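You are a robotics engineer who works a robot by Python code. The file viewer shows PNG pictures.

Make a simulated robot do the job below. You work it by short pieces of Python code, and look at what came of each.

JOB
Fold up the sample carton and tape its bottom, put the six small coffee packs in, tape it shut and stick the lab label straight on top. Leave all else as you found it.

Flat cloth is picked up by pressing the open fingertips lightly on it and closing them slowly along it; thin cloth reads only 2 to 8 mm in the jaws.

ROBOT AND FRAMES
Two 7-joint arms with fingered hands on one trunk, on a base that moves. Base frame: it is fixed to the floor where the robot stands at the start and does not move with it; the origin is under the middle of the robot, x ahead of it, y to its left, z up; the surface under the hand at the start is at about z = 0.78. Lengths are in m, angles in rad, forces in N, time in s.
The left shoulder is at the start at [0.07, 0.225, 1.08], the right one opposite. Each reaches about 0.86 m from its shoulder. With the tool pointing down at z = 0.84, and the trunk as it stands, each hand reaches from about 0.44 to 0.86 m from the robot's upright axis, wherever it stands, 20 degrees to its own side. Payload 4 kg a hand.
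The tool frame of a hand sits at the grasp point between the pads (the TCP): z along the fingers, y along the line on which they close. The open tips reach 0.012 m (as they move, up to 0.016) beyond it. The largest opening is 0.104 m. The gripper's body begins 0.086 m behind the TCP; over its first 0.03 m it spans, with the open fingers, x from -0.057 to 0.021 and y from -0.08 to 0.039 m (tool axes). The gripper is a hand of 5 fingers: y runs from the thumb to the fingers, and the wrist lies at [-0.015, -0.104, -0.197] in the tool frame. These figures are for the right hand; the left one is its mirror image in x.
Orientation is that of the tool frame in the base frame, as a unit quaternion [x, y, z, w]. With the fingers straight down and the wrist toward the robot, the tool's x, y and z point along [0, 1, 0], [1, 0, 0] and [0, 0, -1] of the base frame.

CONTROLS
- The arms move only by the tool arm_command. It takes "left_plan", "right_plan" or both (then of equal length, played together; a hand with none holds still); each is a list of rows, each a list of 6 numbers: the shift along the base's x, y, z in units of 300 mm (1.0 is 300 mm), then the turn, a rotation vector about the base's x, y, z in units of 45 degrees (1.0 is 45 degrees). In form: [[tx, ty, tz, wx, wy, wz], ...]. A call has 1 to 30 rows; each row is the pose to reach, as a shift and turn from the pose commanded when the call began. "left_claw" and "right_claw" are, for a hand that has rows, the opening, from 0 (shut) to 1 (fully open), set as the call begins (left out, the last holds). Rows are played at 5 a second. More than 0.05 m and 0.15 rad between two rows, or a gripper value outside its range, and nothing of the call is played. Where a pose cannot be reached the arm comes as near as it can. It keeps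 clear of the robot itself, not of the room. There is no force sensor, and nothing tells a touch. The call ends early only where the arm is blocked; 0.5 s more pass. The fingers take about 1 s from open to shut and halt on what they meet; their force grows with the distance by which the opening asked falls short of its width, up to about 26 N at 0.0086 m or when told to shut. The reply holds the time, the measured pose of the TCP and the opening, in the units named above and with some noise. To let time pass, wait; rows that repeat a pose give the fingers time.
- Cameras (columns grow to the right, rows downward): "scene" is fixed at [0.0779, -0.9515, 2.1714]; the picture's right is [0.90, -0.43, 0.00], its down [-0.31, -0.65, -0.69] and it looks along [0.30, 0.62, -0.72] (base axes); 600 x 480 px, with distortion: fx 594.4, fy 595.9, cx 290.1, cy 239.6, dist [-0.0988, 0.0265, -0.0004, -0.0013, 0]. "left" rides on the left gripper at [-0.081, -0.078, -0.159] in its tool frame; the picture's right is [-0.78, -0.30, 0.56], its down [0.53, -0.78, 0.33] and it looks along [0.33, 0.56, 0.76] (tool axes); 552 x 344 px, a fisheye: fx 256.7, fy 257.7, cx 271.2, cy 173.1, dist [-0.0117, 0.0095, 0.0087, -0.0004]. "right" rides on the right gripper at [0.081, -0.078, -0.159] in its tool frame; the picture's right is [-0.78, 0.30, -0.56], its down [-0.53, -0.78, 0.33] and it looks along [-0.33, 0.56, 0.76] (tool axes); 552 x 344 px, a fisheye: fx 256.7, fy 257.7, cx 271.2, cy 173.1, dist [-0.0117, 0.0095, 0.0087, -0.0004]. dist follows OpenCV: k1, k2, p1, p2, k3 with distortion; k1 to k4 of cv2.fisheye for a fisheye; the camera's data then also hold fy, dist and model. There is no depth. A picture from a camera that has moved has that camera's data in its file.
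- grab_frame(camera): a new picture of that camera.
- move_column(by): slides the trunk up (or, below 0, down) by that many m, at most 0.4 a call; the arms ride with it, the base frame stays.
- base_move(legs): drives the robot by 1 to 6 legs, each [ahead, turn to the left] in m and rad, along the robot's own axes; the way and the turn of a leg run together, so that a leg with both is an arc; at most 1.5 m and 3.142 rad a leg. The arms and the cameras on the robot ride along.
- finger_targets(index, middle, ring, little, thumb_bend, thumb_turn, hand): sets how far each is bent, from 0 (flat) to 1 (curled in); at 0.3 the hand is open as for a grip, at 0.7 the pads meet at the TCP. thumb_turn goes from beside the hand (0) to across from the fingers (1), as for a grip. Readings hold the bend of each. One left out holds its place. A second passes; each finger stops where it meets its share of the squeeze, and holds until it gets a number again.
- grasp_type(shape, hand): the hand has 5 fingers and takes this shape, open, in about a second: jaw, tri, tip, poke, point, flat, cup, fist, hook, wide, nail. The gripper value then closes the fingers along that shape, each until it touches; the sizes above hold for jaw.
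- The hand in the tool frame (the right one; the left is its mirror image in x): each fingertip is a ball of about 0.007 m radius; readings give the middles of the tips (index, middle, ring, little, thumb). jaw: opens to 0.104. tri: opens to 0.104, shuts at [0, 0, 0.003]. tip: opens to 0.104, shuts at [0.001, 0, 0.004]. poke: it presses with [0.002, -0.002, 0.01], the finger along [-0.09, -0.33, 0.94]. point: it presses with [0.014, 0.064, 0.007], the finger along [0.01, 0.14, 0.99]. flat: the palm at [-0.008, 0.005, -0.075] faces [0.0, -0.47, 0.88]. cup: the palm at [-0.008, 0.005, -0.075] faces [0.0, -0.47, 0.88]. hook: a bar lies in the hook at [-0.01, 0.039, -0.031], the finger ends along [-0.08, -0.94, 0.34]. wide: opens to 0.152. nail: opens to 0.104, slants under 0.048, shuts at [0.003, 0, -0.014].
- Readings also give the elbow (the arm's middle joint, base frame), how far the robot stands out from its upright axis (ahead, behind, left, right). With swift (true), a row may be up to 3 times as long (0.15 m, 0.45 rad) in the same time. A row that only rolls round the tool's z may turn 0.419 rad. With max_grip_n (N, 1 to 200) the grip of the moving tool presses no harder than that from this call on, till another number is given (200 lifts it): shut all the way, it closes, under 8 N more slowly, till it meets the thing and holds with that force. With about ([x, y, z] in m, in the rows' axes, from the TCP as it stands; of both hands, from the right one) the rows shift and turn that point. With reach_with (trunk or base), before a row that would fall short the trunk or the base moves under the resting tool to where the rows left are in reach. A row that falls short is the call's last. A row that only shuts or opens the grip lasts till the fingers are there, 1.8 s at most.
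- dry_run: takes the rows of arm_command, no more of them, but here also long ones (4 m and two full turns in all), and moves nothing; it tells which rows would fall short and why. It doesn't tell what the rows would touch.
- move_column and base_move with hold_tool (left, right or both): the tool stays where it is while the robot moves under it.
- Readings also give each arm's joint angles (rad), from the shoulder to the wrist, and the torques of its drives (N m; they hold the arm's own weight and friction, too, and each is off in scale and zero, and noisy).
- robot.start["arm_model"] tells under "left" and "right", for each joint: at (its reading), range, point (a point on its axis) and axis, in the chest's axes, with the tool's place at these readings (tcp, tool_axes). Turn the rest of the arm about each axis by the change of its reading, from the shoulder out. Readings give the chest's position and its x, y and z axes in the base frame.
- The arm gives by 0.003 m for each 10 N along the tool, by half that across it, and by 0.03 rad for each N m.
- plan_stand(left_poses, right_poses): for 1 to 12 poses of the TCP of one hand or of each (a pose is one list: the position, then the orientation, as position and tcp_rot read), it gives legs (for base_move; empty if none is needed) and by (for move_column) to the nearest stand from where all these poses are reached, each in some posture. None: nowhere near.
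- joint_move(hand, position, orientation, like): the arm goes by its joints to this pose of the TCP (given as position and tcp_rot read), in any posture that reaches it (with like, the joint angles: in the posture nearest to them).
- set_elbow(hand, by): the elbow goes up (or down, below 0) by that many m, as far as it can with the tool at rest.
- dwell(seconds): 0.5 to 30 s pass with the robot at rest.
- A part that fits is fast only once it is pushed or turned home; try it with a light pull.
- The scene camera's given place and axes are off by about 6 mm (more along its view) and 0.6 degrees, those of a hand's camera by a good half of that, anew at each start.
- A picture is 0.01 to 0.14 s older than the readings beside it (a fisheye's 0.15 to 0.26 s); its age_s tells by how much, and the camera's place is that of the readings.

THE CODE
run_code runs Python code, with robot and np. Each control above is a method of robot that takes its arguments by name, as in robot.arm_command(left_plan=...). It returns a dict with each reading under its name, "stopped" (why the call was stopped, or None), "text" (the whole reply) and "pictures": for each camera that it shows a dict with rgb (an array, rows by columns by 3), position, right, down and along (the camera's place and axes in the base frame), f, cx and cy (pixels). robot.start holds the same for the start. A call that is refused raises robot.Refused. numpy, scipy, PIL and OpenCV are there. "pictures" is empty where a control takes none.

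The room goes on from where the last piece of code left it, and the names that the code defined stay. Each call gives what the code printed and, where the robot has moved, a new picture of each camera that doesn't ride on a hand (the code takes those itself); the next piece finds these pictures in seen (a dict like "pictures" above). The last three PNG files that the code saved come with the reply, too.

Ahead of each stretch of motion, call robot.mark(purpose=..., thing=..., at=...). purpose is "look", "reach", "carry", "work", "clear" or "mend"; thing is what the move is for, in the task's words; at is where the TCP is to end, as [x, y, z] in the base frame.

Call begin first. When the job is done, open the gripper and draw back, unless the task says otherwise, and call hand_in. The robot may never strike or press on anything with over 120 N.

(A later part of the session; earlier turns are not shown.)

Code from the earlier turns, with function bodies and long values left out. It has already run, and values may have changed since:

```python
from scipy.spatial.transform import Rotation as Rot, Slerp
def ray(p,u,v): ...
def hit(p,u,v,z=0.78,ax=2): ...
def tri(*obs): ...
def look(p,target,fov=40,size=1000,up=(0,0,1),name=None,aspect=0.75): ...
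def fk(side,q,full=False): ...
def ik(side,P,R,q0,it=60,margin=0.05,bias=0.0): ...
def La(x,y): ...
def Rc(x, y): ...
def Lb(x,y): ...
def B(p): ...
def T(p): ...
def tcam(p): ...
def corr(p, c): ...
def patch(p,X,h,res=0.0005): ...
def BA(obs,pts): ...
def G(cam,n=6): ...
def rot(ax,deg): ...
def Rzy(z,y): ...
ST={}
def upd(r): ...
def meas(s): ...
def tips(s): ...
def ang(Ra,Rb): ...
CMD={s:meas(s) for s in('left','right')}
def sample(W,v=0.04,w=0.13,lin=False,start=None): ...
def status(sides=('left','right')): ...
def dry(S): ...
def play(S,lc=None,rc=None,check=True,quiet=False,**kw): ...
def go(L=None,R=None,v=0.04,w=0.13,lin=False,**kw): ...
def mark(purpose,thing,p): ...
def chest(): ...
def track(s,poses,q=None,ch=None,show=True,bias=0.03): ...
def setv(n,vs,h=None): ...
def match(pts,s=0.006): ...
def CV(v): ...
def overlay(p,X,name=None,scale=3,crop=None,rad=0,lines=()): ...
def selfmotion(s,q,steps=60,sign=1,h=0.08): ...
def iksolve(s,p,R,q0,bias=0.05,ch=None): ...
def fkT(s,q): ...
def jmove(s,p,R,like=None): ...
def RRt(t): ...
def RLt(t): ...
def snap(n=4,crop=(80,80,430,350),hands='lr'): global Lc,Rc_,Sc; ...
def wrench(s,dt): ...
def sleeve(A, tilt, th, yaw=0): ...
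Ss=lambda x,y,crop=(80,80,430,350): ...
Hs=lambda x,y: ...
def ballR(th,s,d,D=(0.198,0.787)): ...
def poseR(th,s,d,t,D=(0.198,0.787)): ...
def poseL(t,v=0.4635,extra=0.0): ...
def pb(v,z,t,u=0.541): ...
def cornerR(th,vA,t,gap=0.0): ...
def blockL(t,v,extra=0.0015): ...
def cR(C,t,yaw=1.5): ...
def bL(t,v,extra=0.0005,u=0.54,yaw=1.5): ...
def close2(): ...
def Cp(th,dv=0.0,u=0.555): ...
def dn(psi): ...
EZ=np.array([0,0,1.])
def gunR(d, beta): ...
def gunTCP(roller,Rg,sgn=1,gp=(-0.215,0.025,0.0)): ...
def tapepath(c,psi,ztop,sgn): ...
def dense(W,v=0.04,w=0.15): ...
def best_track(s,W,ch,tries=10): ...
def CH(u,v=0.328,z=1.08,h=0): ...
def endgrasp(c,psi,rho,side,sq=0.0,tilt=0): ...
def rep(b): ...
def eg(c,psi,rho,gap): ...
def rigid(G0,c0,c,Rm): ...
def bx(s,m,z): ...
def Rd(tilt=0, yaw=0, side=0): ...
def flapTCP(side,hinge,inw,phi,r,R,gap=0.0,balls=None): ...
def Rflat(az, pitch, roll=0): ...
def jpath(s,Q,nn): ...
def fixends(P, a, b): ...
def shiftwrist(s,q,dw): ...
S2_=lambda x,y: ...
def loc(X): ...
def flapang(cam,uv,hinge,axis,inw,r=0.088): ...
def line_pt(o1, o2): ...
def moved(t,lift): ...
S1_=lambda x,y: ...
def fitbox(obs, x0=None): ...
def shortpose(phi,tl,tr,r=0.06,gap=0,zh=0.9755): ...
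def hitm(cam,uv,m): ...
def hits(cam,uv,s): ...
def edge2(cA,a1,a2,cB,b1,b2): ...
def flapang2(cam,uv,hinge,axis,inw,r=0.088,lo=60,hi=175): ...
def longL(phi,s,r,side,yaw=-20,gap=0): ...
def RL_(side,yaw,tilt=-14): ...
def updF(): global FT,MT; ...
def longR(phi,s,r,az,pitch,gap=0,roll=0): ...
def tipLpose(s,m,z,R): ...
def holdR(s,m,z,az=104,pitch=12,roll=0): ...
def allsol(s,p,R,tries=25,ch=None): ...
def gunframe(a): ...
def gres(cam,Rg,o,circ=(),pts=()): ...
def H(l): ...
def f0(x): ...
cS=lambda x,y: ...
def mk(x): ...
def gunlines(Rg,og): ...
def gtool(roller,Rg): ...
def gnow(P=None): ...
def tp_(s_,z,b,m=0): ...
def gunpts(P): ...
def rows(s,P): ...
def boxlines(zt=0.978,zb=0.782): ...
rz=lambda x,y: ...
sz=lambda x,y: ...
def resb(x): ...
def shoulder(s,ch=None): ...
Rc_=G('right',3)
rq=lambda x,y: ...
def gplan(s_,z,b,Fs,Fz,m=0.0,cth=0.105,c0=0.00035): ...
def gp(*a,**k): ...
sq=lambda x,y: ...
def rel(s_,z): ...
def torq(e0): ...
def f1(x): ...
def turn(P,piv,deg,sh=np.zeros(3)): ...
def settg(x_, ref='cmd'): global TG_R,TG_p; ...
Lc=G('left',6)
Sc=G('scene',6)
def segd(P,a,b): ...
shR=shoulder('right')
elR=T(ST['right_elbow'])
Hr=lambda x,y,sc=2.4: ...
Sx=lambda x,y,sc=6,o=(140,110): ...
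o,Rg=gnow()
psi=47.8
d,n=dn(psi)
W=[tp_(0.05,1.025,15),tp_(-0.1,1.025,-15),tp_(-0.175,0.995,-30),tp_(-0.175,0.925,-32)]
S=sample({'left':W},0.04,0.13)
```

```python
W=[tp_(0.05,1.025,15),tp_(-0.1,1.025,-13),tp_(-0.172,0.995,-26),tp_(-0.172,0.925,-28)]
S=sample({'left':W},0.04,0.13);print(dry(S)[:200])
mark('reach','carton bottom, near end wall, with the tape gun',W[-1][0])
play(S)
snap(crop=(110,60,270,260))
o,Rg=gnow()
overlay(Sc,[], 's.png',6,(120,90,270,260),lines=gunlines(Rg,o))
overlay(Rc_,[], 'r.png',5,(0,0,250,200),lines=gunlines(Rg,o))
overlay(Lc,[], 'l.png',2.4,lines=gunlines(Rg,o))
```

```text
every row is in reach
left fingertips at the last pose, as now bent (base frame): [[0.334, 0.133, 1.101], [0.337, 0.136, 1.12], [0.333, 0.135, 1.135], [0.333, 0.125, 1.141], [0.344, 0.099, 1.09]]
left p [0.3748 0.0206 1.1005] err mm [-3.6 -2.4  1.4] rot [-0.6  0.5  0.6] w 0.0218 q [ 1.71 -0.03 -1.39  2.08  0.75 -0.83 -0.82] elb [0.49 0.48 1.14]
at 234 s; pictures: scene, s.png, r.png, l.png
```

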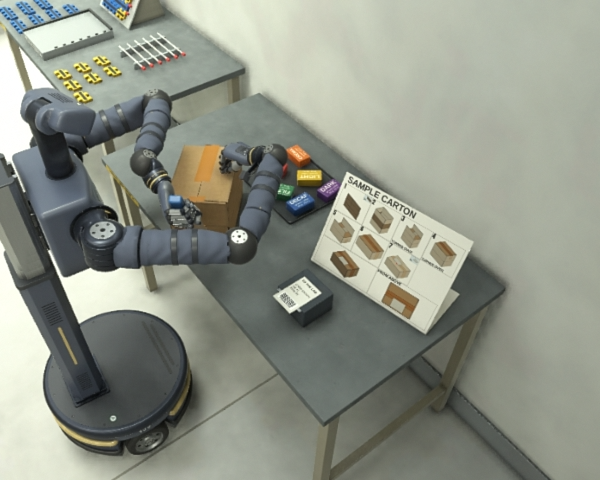

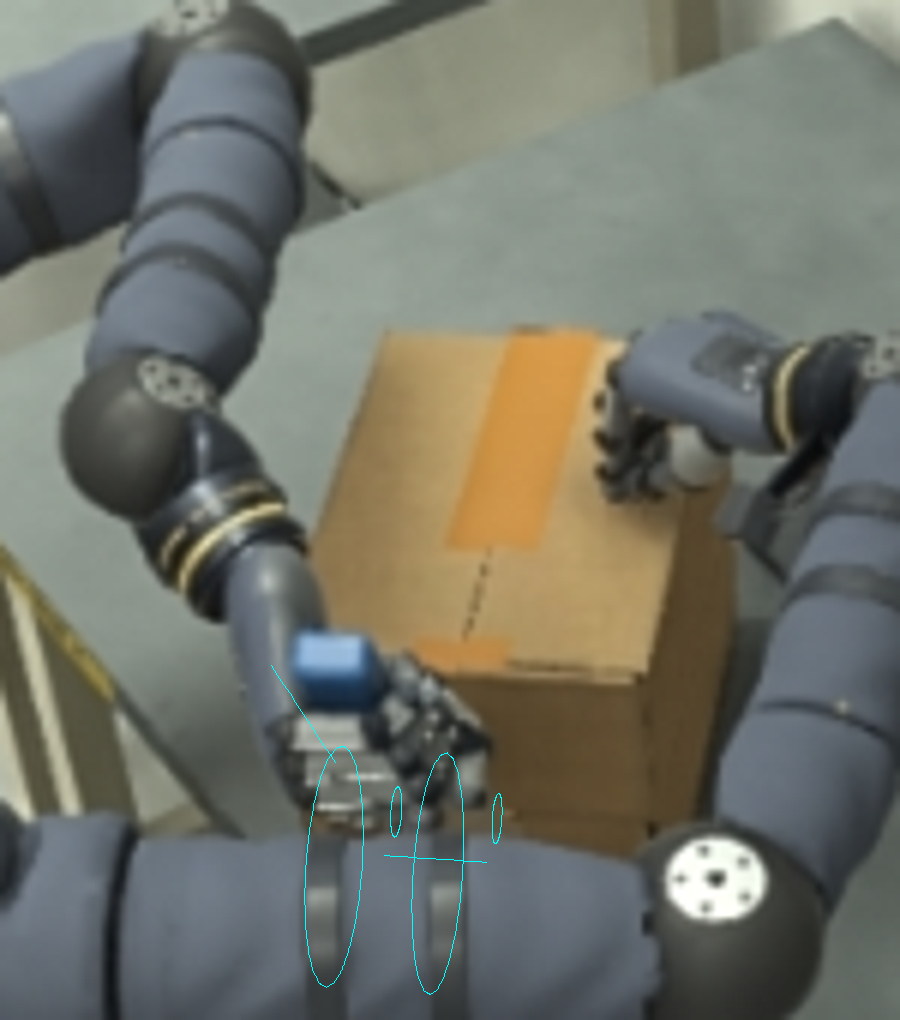

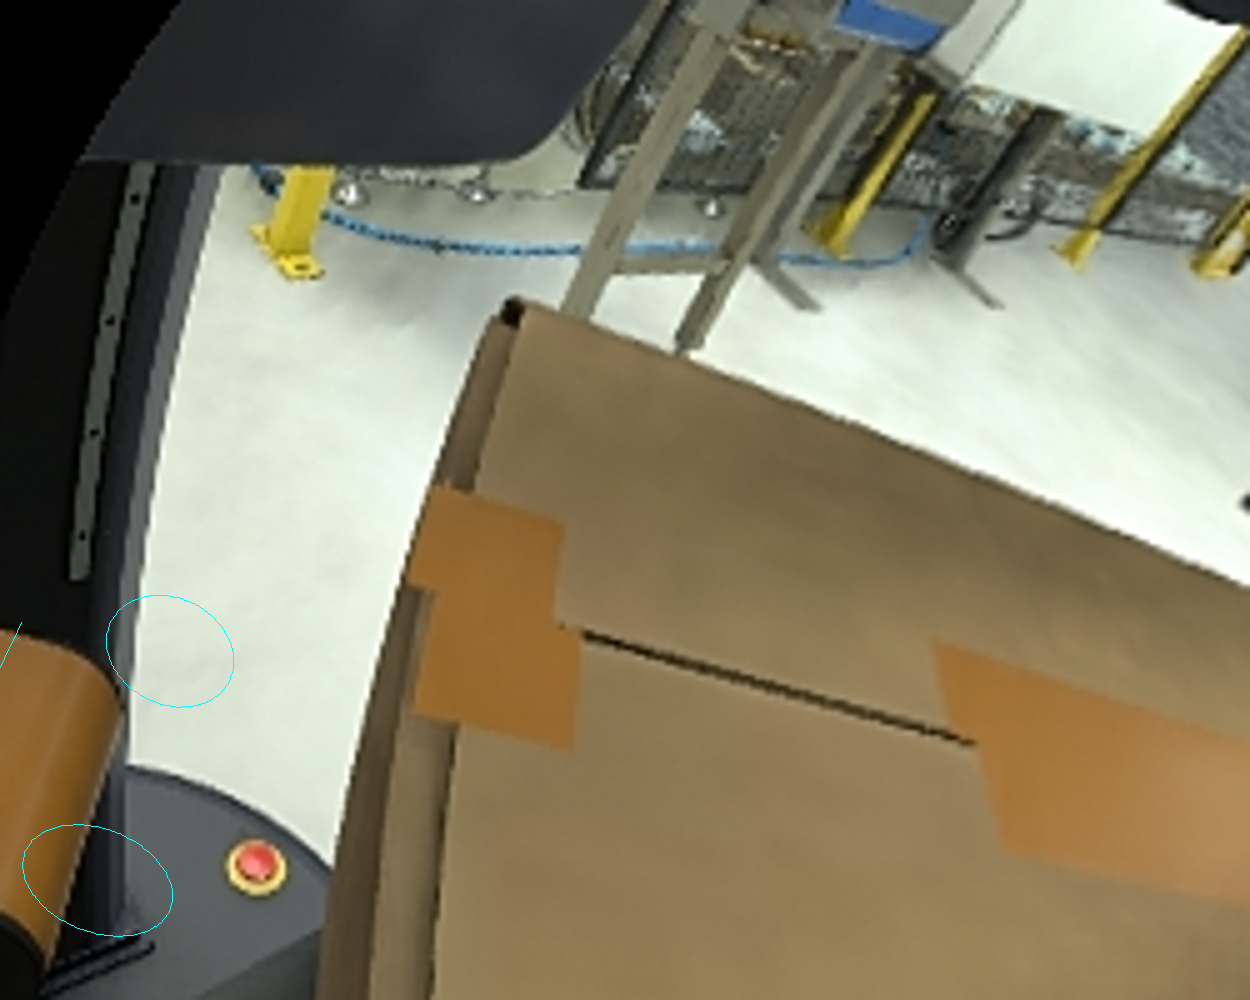

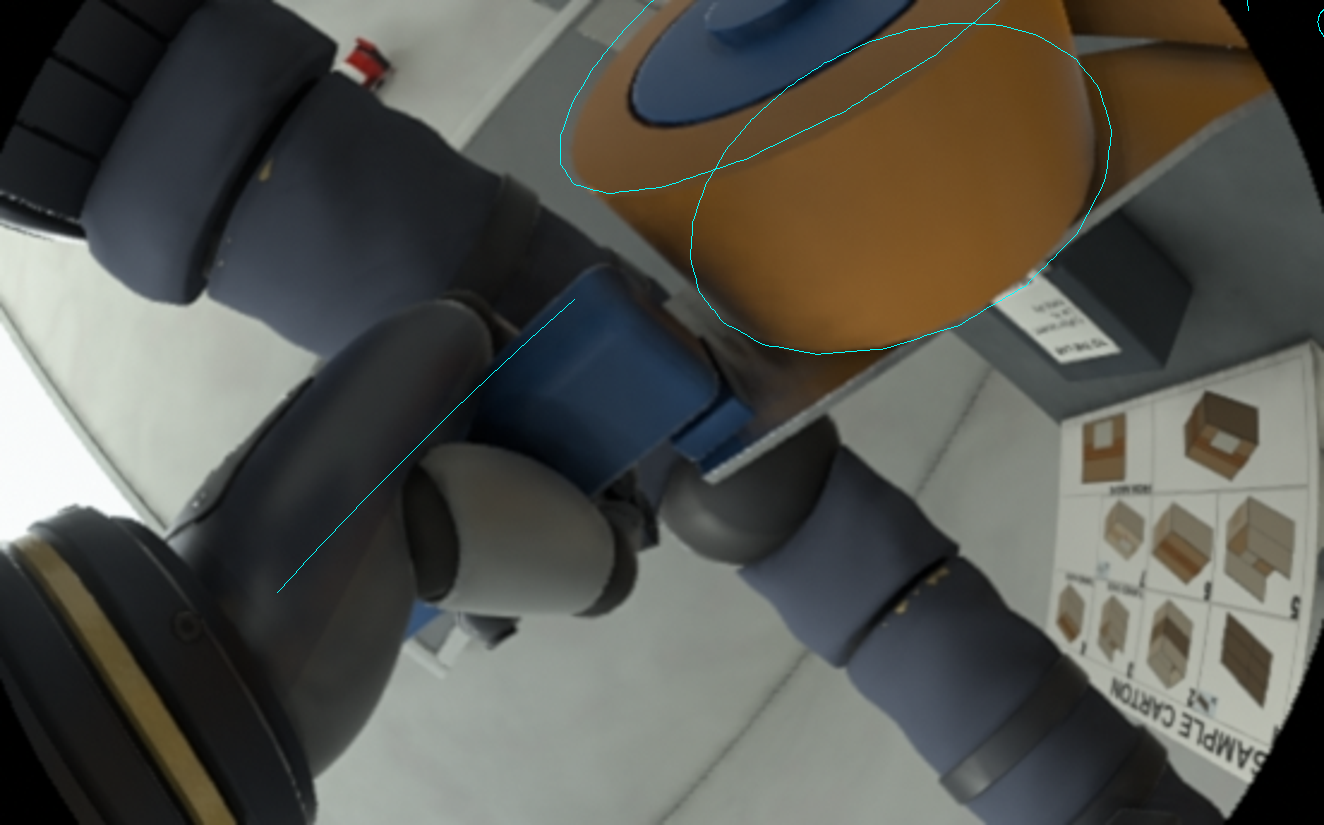

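```python
def tq_(s_,z,b,th,m=0.0):
    # gun meant to stand at (s,z,b); the hand is turned on by th about the middle of the fist
    g0=bx(s_,m,z)+gunR(d,b)@[-0.225,0.031,0];R1=gunR(d,b+th)
    return gtool(g0-R1@[-0.225,0.031,0],R1)
def rerr(): return np.degrees(Rot.from_matrix(meas('left')[1]@CMD['left'][1].T).as_rotvec())
def tau(s='left',k=1): return np.array(ST[s+'_joint torques'])
mark('work','tape on the carton bottom: press its end on the near wall',tq_(-0.146,0.922,-34,-8)[0])
go(L=[tq_(-0.150,0.922,-33,0)],v=0.01,w=0.05)
e0=rerr();t0=tau()
for th in (-4,-8):
    go(L=[tq_(-0.146,0.922,-34,th)],v=0.01,w=0.04,quiet=True)
    print(th,'M',torq(e0),'F',(wrench('left',tau()-t0)[:3] if wrench('left',tau()-t0).size>3 else wrench('left',tau()-t0))@np.array([d,n,EZ]).T,ST['left_bend'])
snap(crop=(110,60,270,260))
o,Rg=gnow();print(loc(o))
overlay(Rc_,[], 'r.png',5,(0,50,250,280),lines=gunlines(Rg,o))
overlay(Lc,[], 'l.png',2.4,lines=gunlines(Rg,o))
```

```text
left p [0.3798 0.0272 1.0833] err mm [-3.7 -1.2  0.6] rot [-0.8  0.5  0.6] w 0.0218 q [ 1.74 -0.02 -1.43  2.09  0.78 -0.84 -0.86] elb [0.49 0.49 1.15]
-4 M -0.02 F [-0.801  -0.8617 -1.2095] [0.92, 0.94, 0.94, 0.89, 0.81, 0.93]
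-8 M 0.26 F [ 2.1093 -2.4846 -1.5676] [0.92, 0.94, 0.94, 0.89, 0.81, 0.93]
[-0.1307  0.0031  0.9395]
at 237 s; pictures: scene, s.png, r.png, l.png
```

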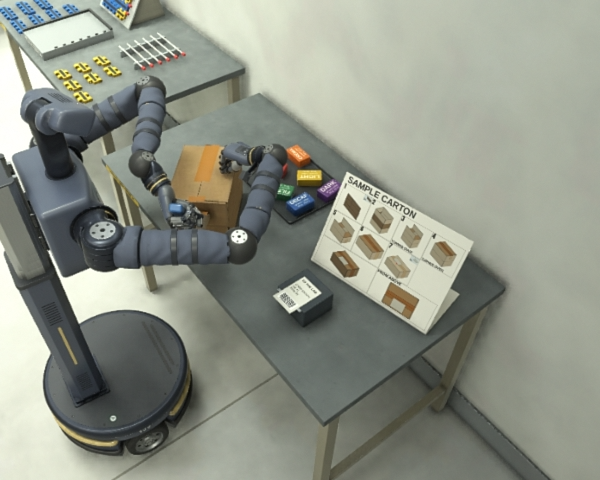

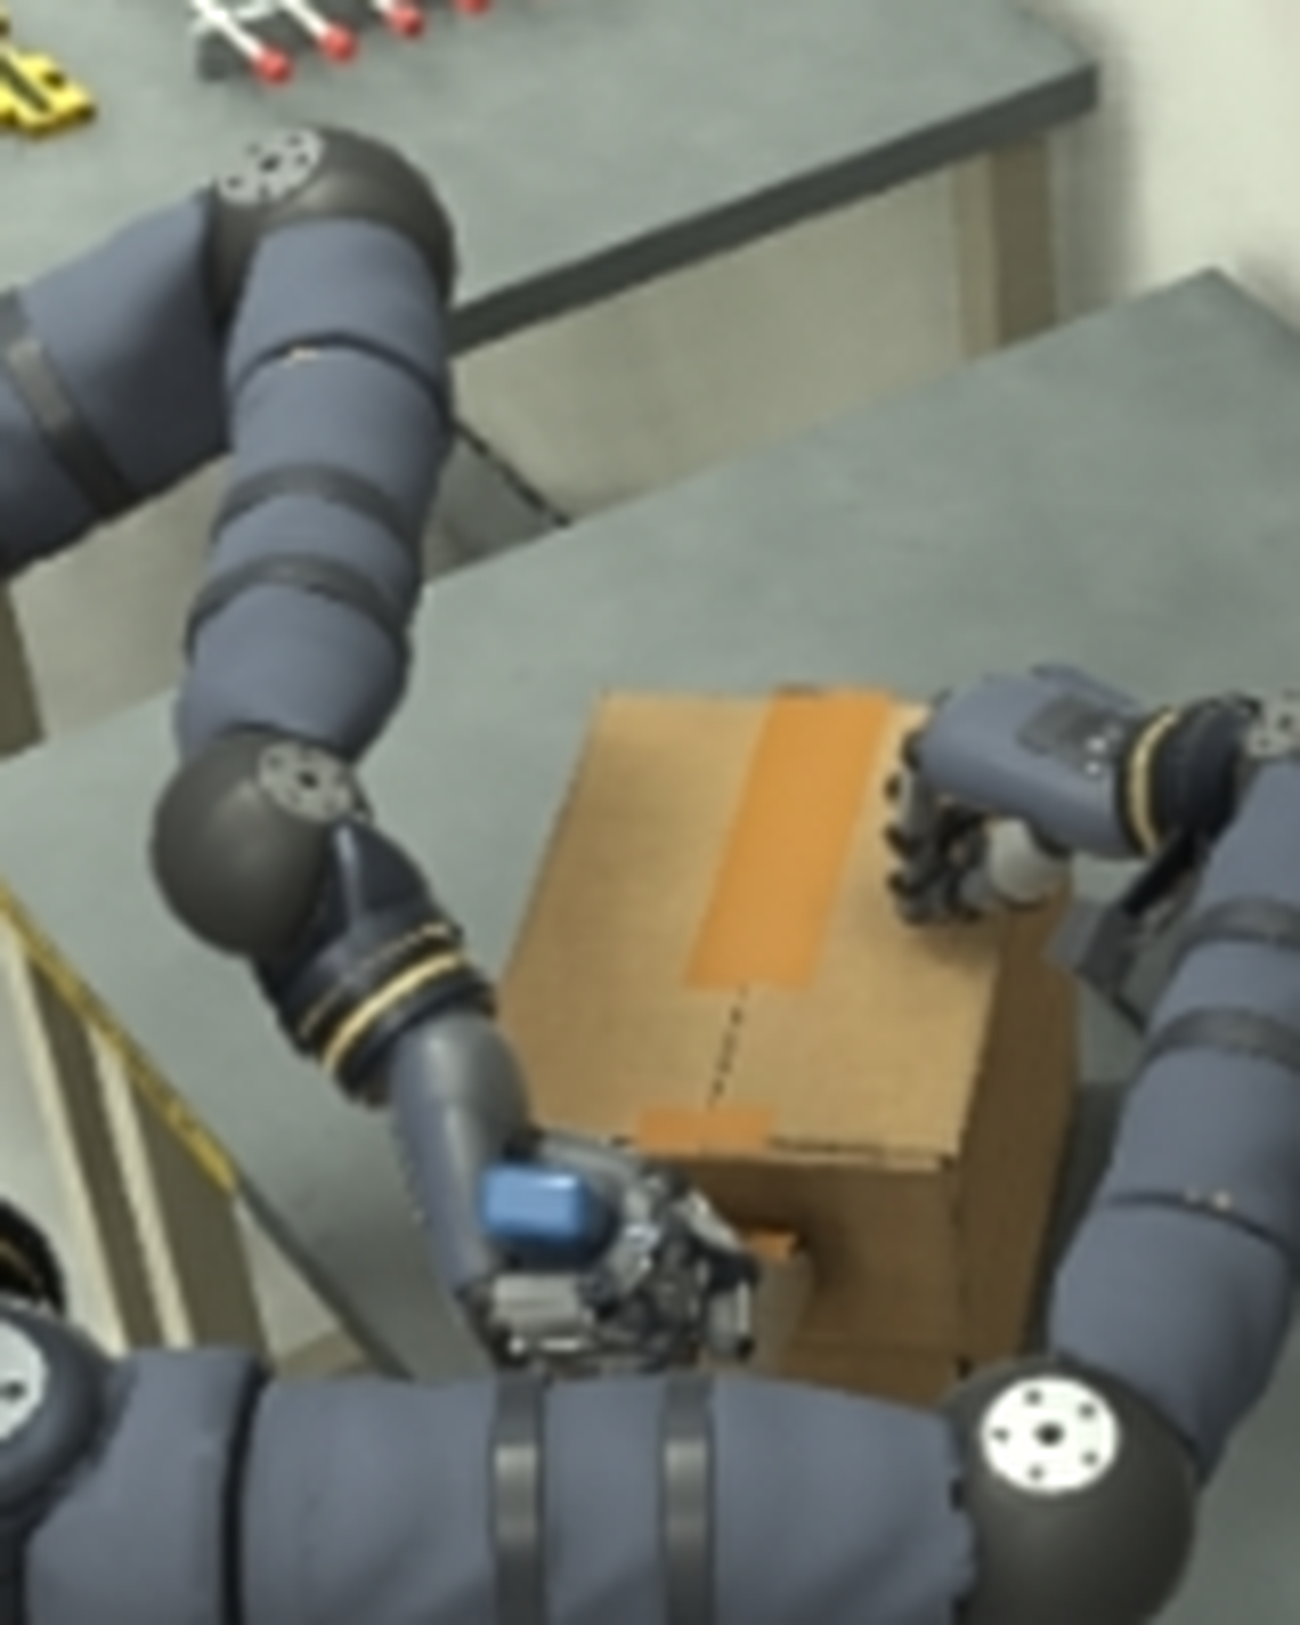

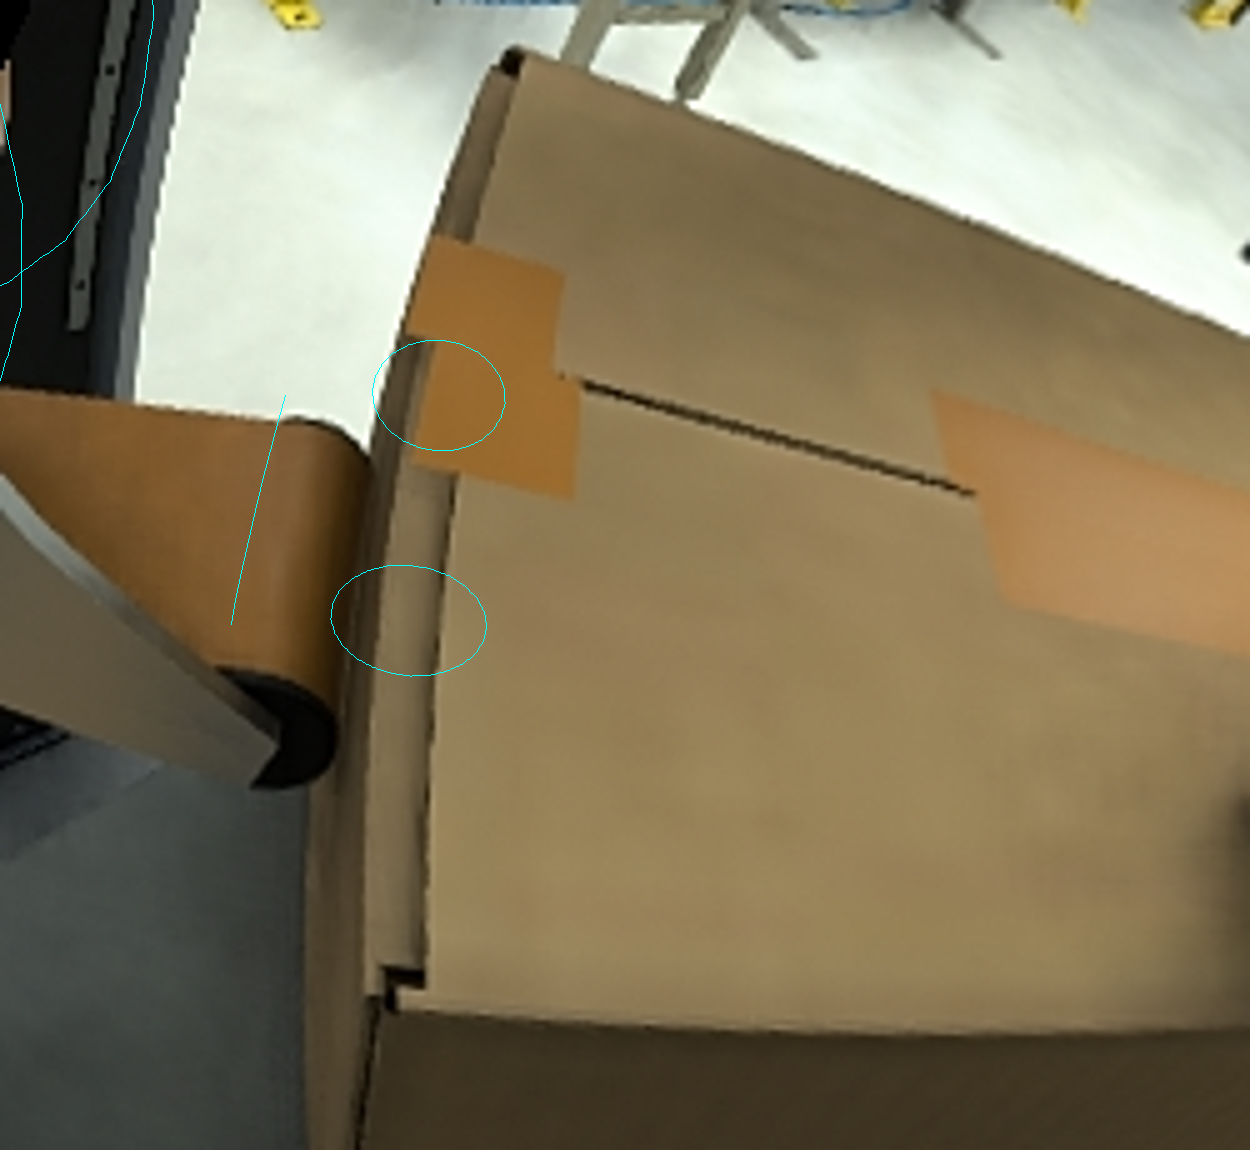

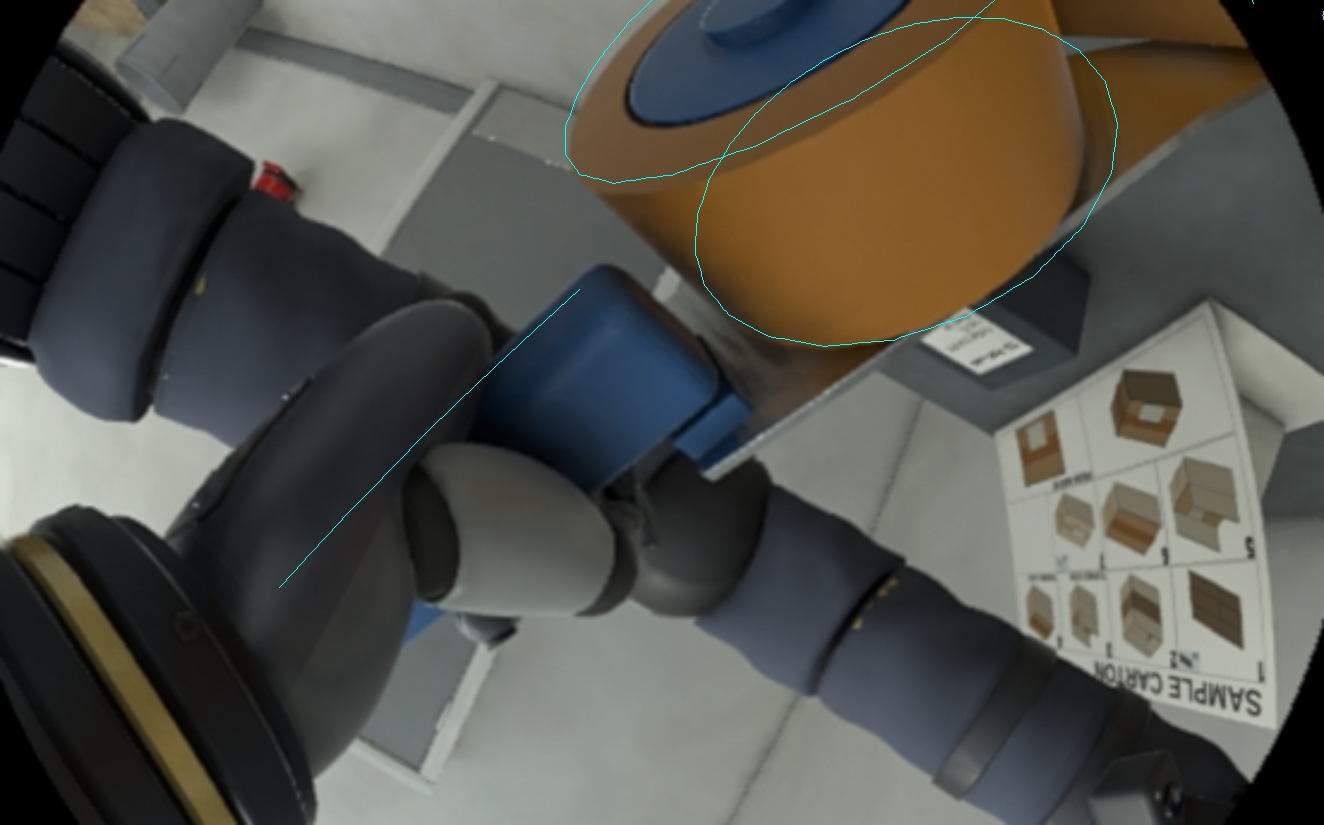

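```python
Q1=lambda x,y:((x+0.5)/5-0.5,(y+0.5)/5-0.5+50)
def onplane(cam,uv,X0,nrm):
    r=ray(cam,*uv);return cam['position']+r*((X0-cam['position'])@nrm)/(r@nrm)
for m_ in (-0.030,-0.024): print(loc(onplane(Rc_,Q1(262,728),bx(0,m_,0),n)))
DN=lambda F:(F@np.array([d,n,EZ]).T).round(1)
for th in (-11,-14,-17,-20):
    go(L=[tq_(-0.146,0.922,-34,th)],v=0.012,w=0.055,quiet=True)
    M=torq(e0);print(th,'M',M,'F',DN(wrench('left',tau()-t0)),ST['left_bend'])
    if M>1.1: break
snap(crop=(110,60,270,260))
o,Rg=gnow();print(loc(o));status()
overlay(Rc_,[], 'r.png',5,(0,50,250,280),lines=gunlines(Rg,o))
overlay(Lc,[], 'l.png',2.4,lines=gunlines(Rg,o))
```

```text
[-0.1508 -0.03    0.9203]
[-0.1511 -0.024   0.9118]
-11 M 0.5 F [ 3.7 -4.2 -2.4] [0.92, 0.94, 0.94, 0.89, 0.8, 0.92]
-14 M 0.74 F [ 9.3 -0.7 -0. ] [0.92, 0.94, 0.94, 0.89, 0.8, 0.92]
-17 M 1.08 F [ 8.4 -2.1 -0.2] [0.92, 0.94, 0.94, 0.89, 0.81, 0.92]
-20 M 1.02 F [ 9.7 -3.8 -1.2] [0.92, 0.94, 0.94, 0.89, 0.81, 0.92]
[-0.1087  0.0058  0.9755]
left p [0.3829 0.0299 1.0776] err mm [-4.4 -2.9  1.2] rot [-2.1  1.7  1.3] w 0.0216 q [ 2.05 -0.08 -1.52  2.02  1.06 -0.87 -1.01] elb [0.46 0.47 1.24]
right p [0.5882 0.2637 0.983 ] err mm [1.  0.4 6. ] rot [ 0.8 -0.6  0. ] w 0.0 q [ 1.48  0.54 -1.33  1.35  2.46 -1.29 -1.24] elb [ 0.41 -0.09  1.07]
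at 239 s; pictures: scene, s.png, r.png, l.png
```

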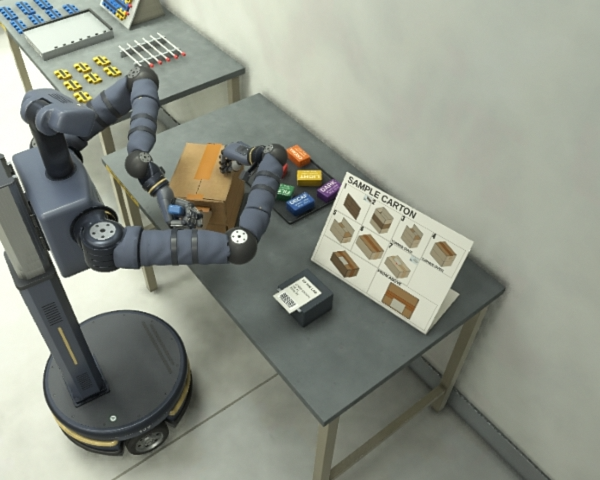

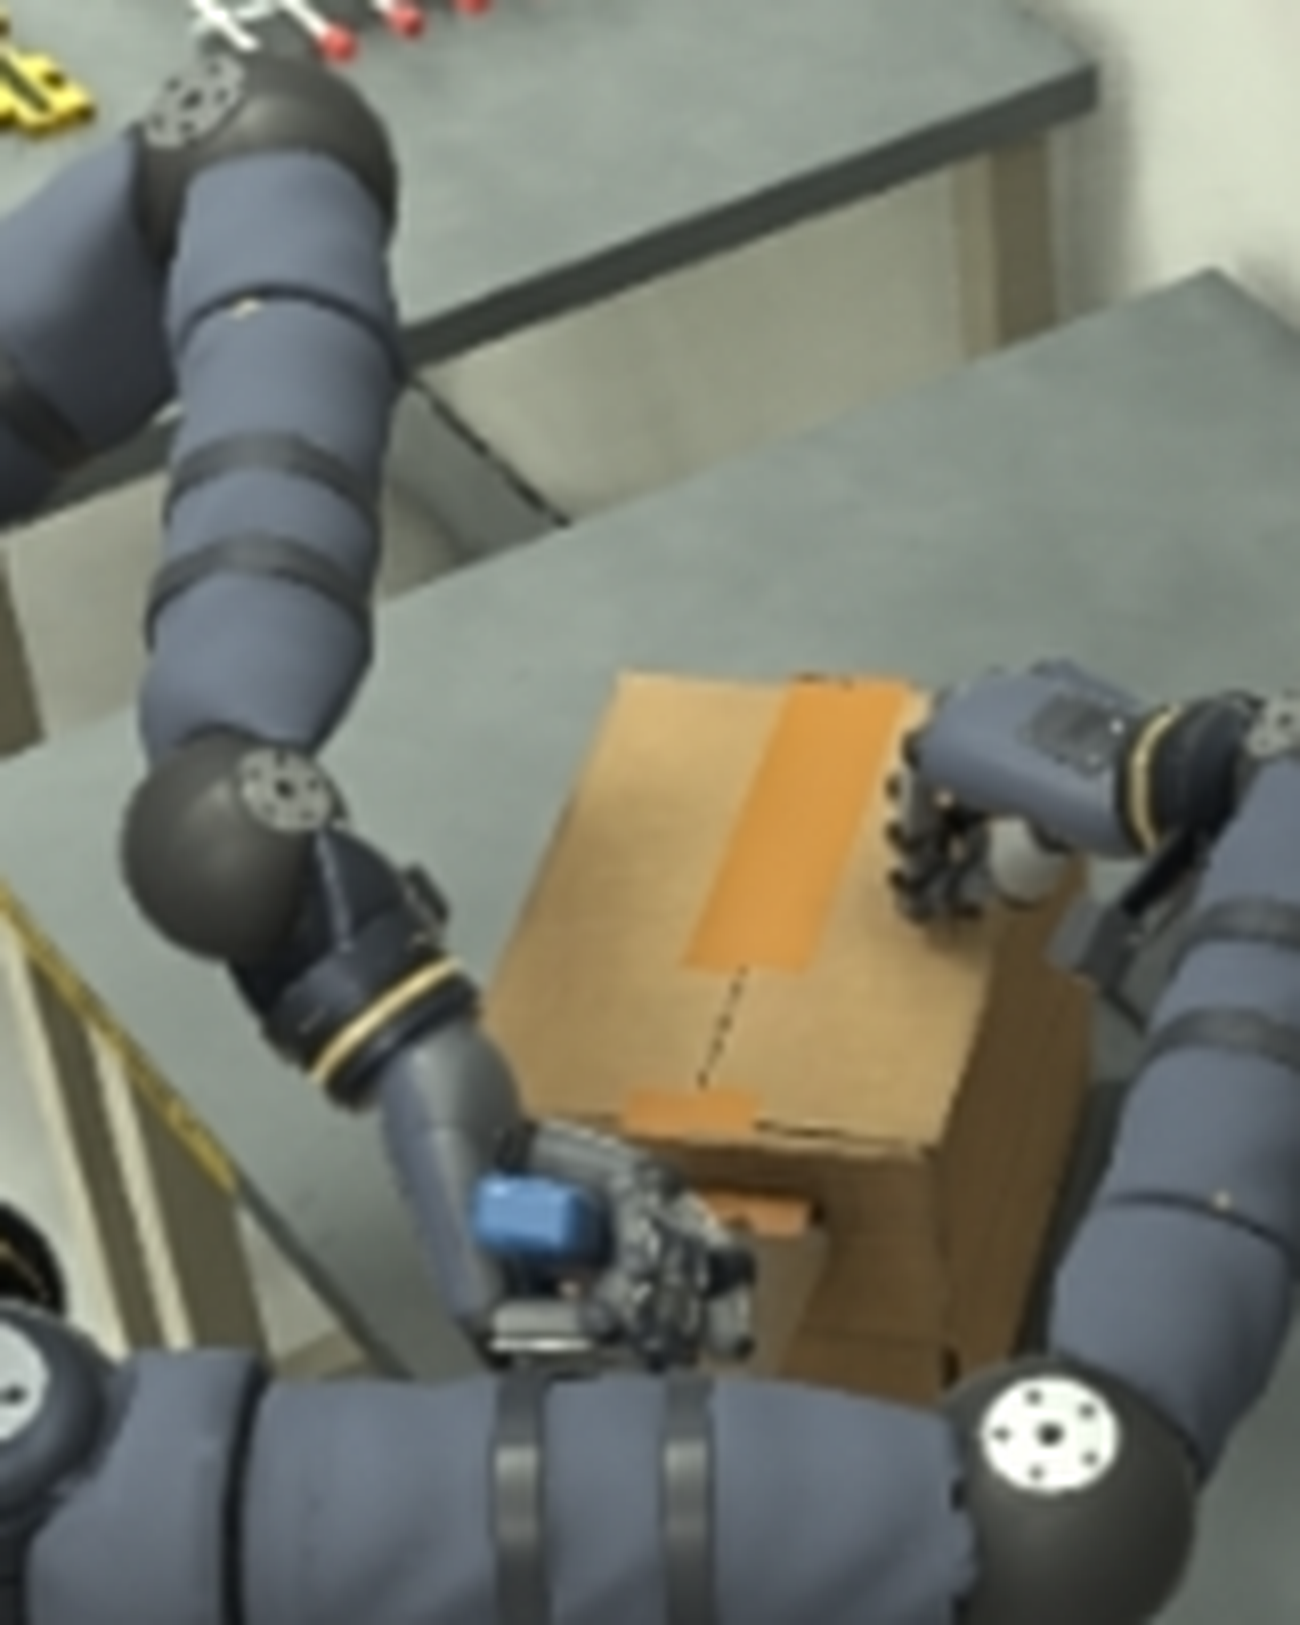

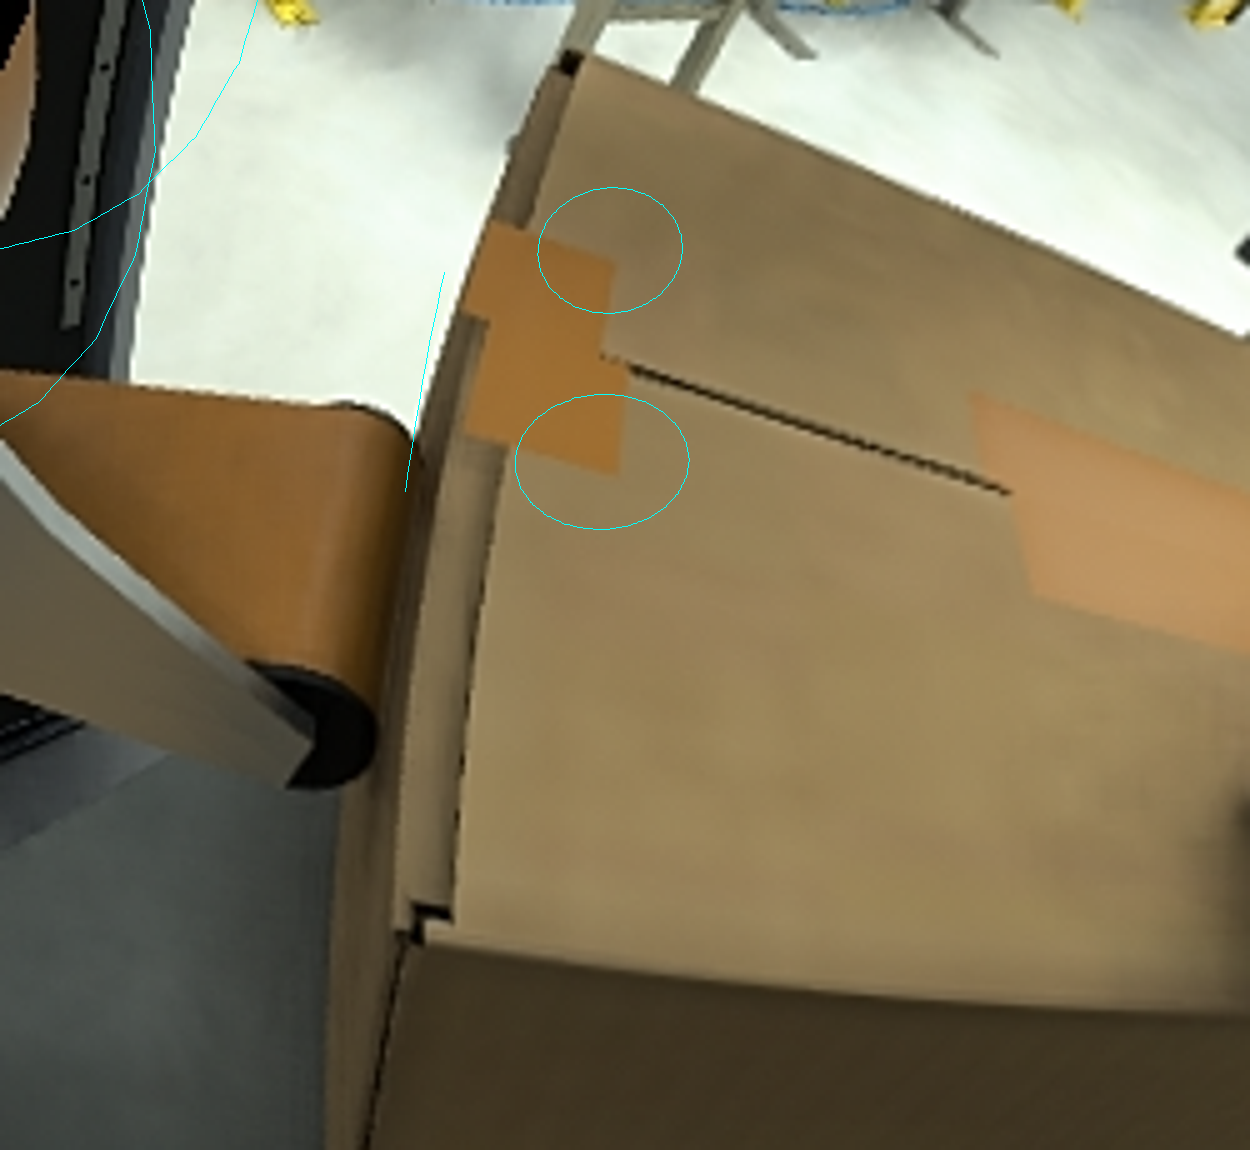

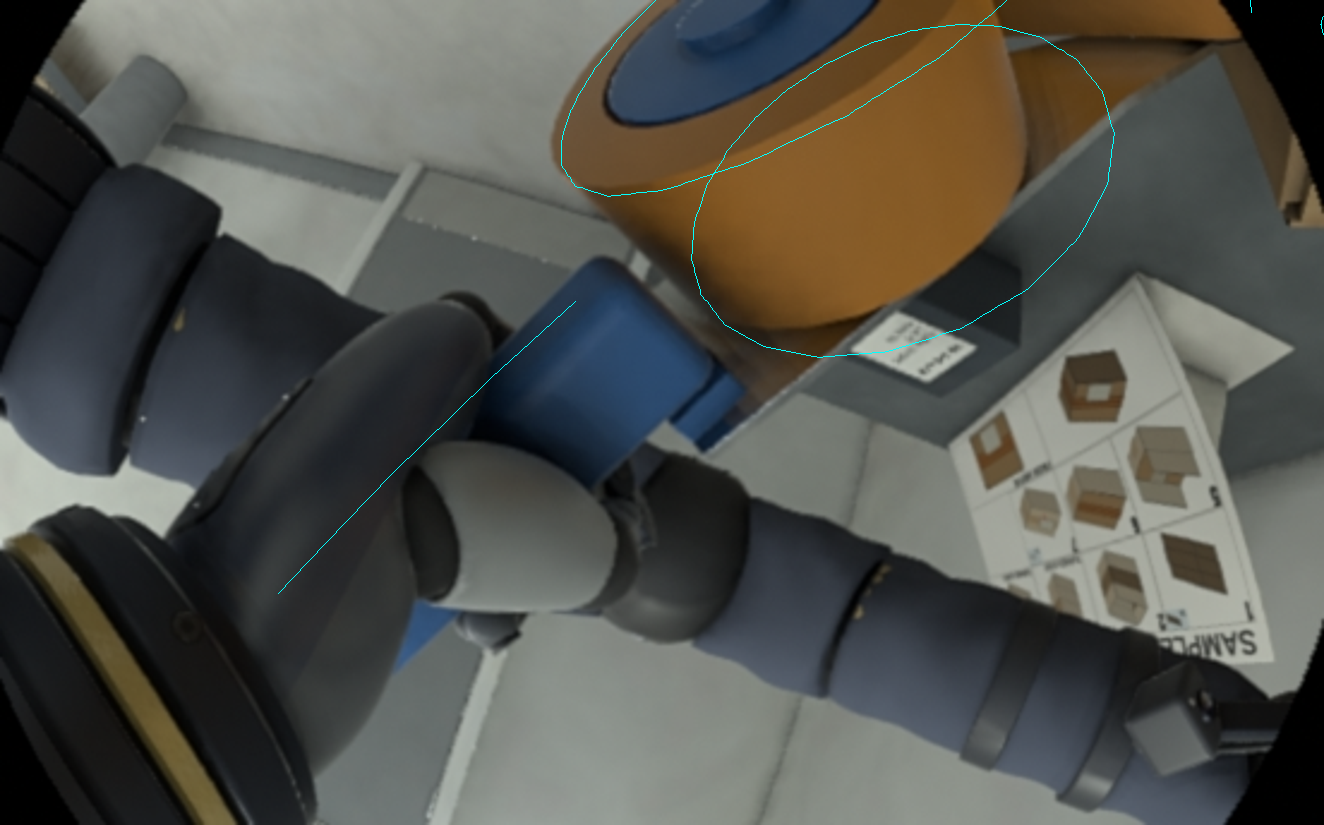

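```python
pR,RR=CMD['right']
mark('work','tape on the carton bottom: roll up the near wall',tq_(-0.145,0.957,-34,-19,0.012)[0])
go(L=[tq_(-0.146,0.922,-34,-20),tq_(-0.145,0.940,-34,-20,0.007),tq_(-0.144,0.955,-34,-20,0.013)],R=[(pR-0.003*EZ,RR)]*3,v=0.006,w=0.05,lin=True)
print('M',torq(e0),'F',DN(wrench('left',tau()-t0)))
snap(crop=(130,110,270,260))
o,Rg=gnow();print(loc(o))
overlay(Rc_,[], 'r.png',5,(0,50,250,280))
```

```text
left p [0.3752 0.0399 1.1114] err mm [-3.9 -3.1  2. ] rot [-1.5  1.3  1.3] w 0.0216 q [ 2.22 -0.04 -1.51  2.02  1.22 -0.79 -1.01] elb [0.43 0.49 1.29]
right p [0.5881 0.2638 0.9828] err mm [0.9 0.5 8.8] rot [ 0.9 -0.6 -0. ] w 0.0 q [ 1.48  0.54 -1.33  1.35  2.46 -1.29 -1.24] elb [ 0.41 -0.09  1.07]
M 0.62 F [ 9.6 -7.3 -4.2]
[-0.1052  0.0182  1.0118]
at 241 s; pictures: scene, l.png, s.png, r.png
```

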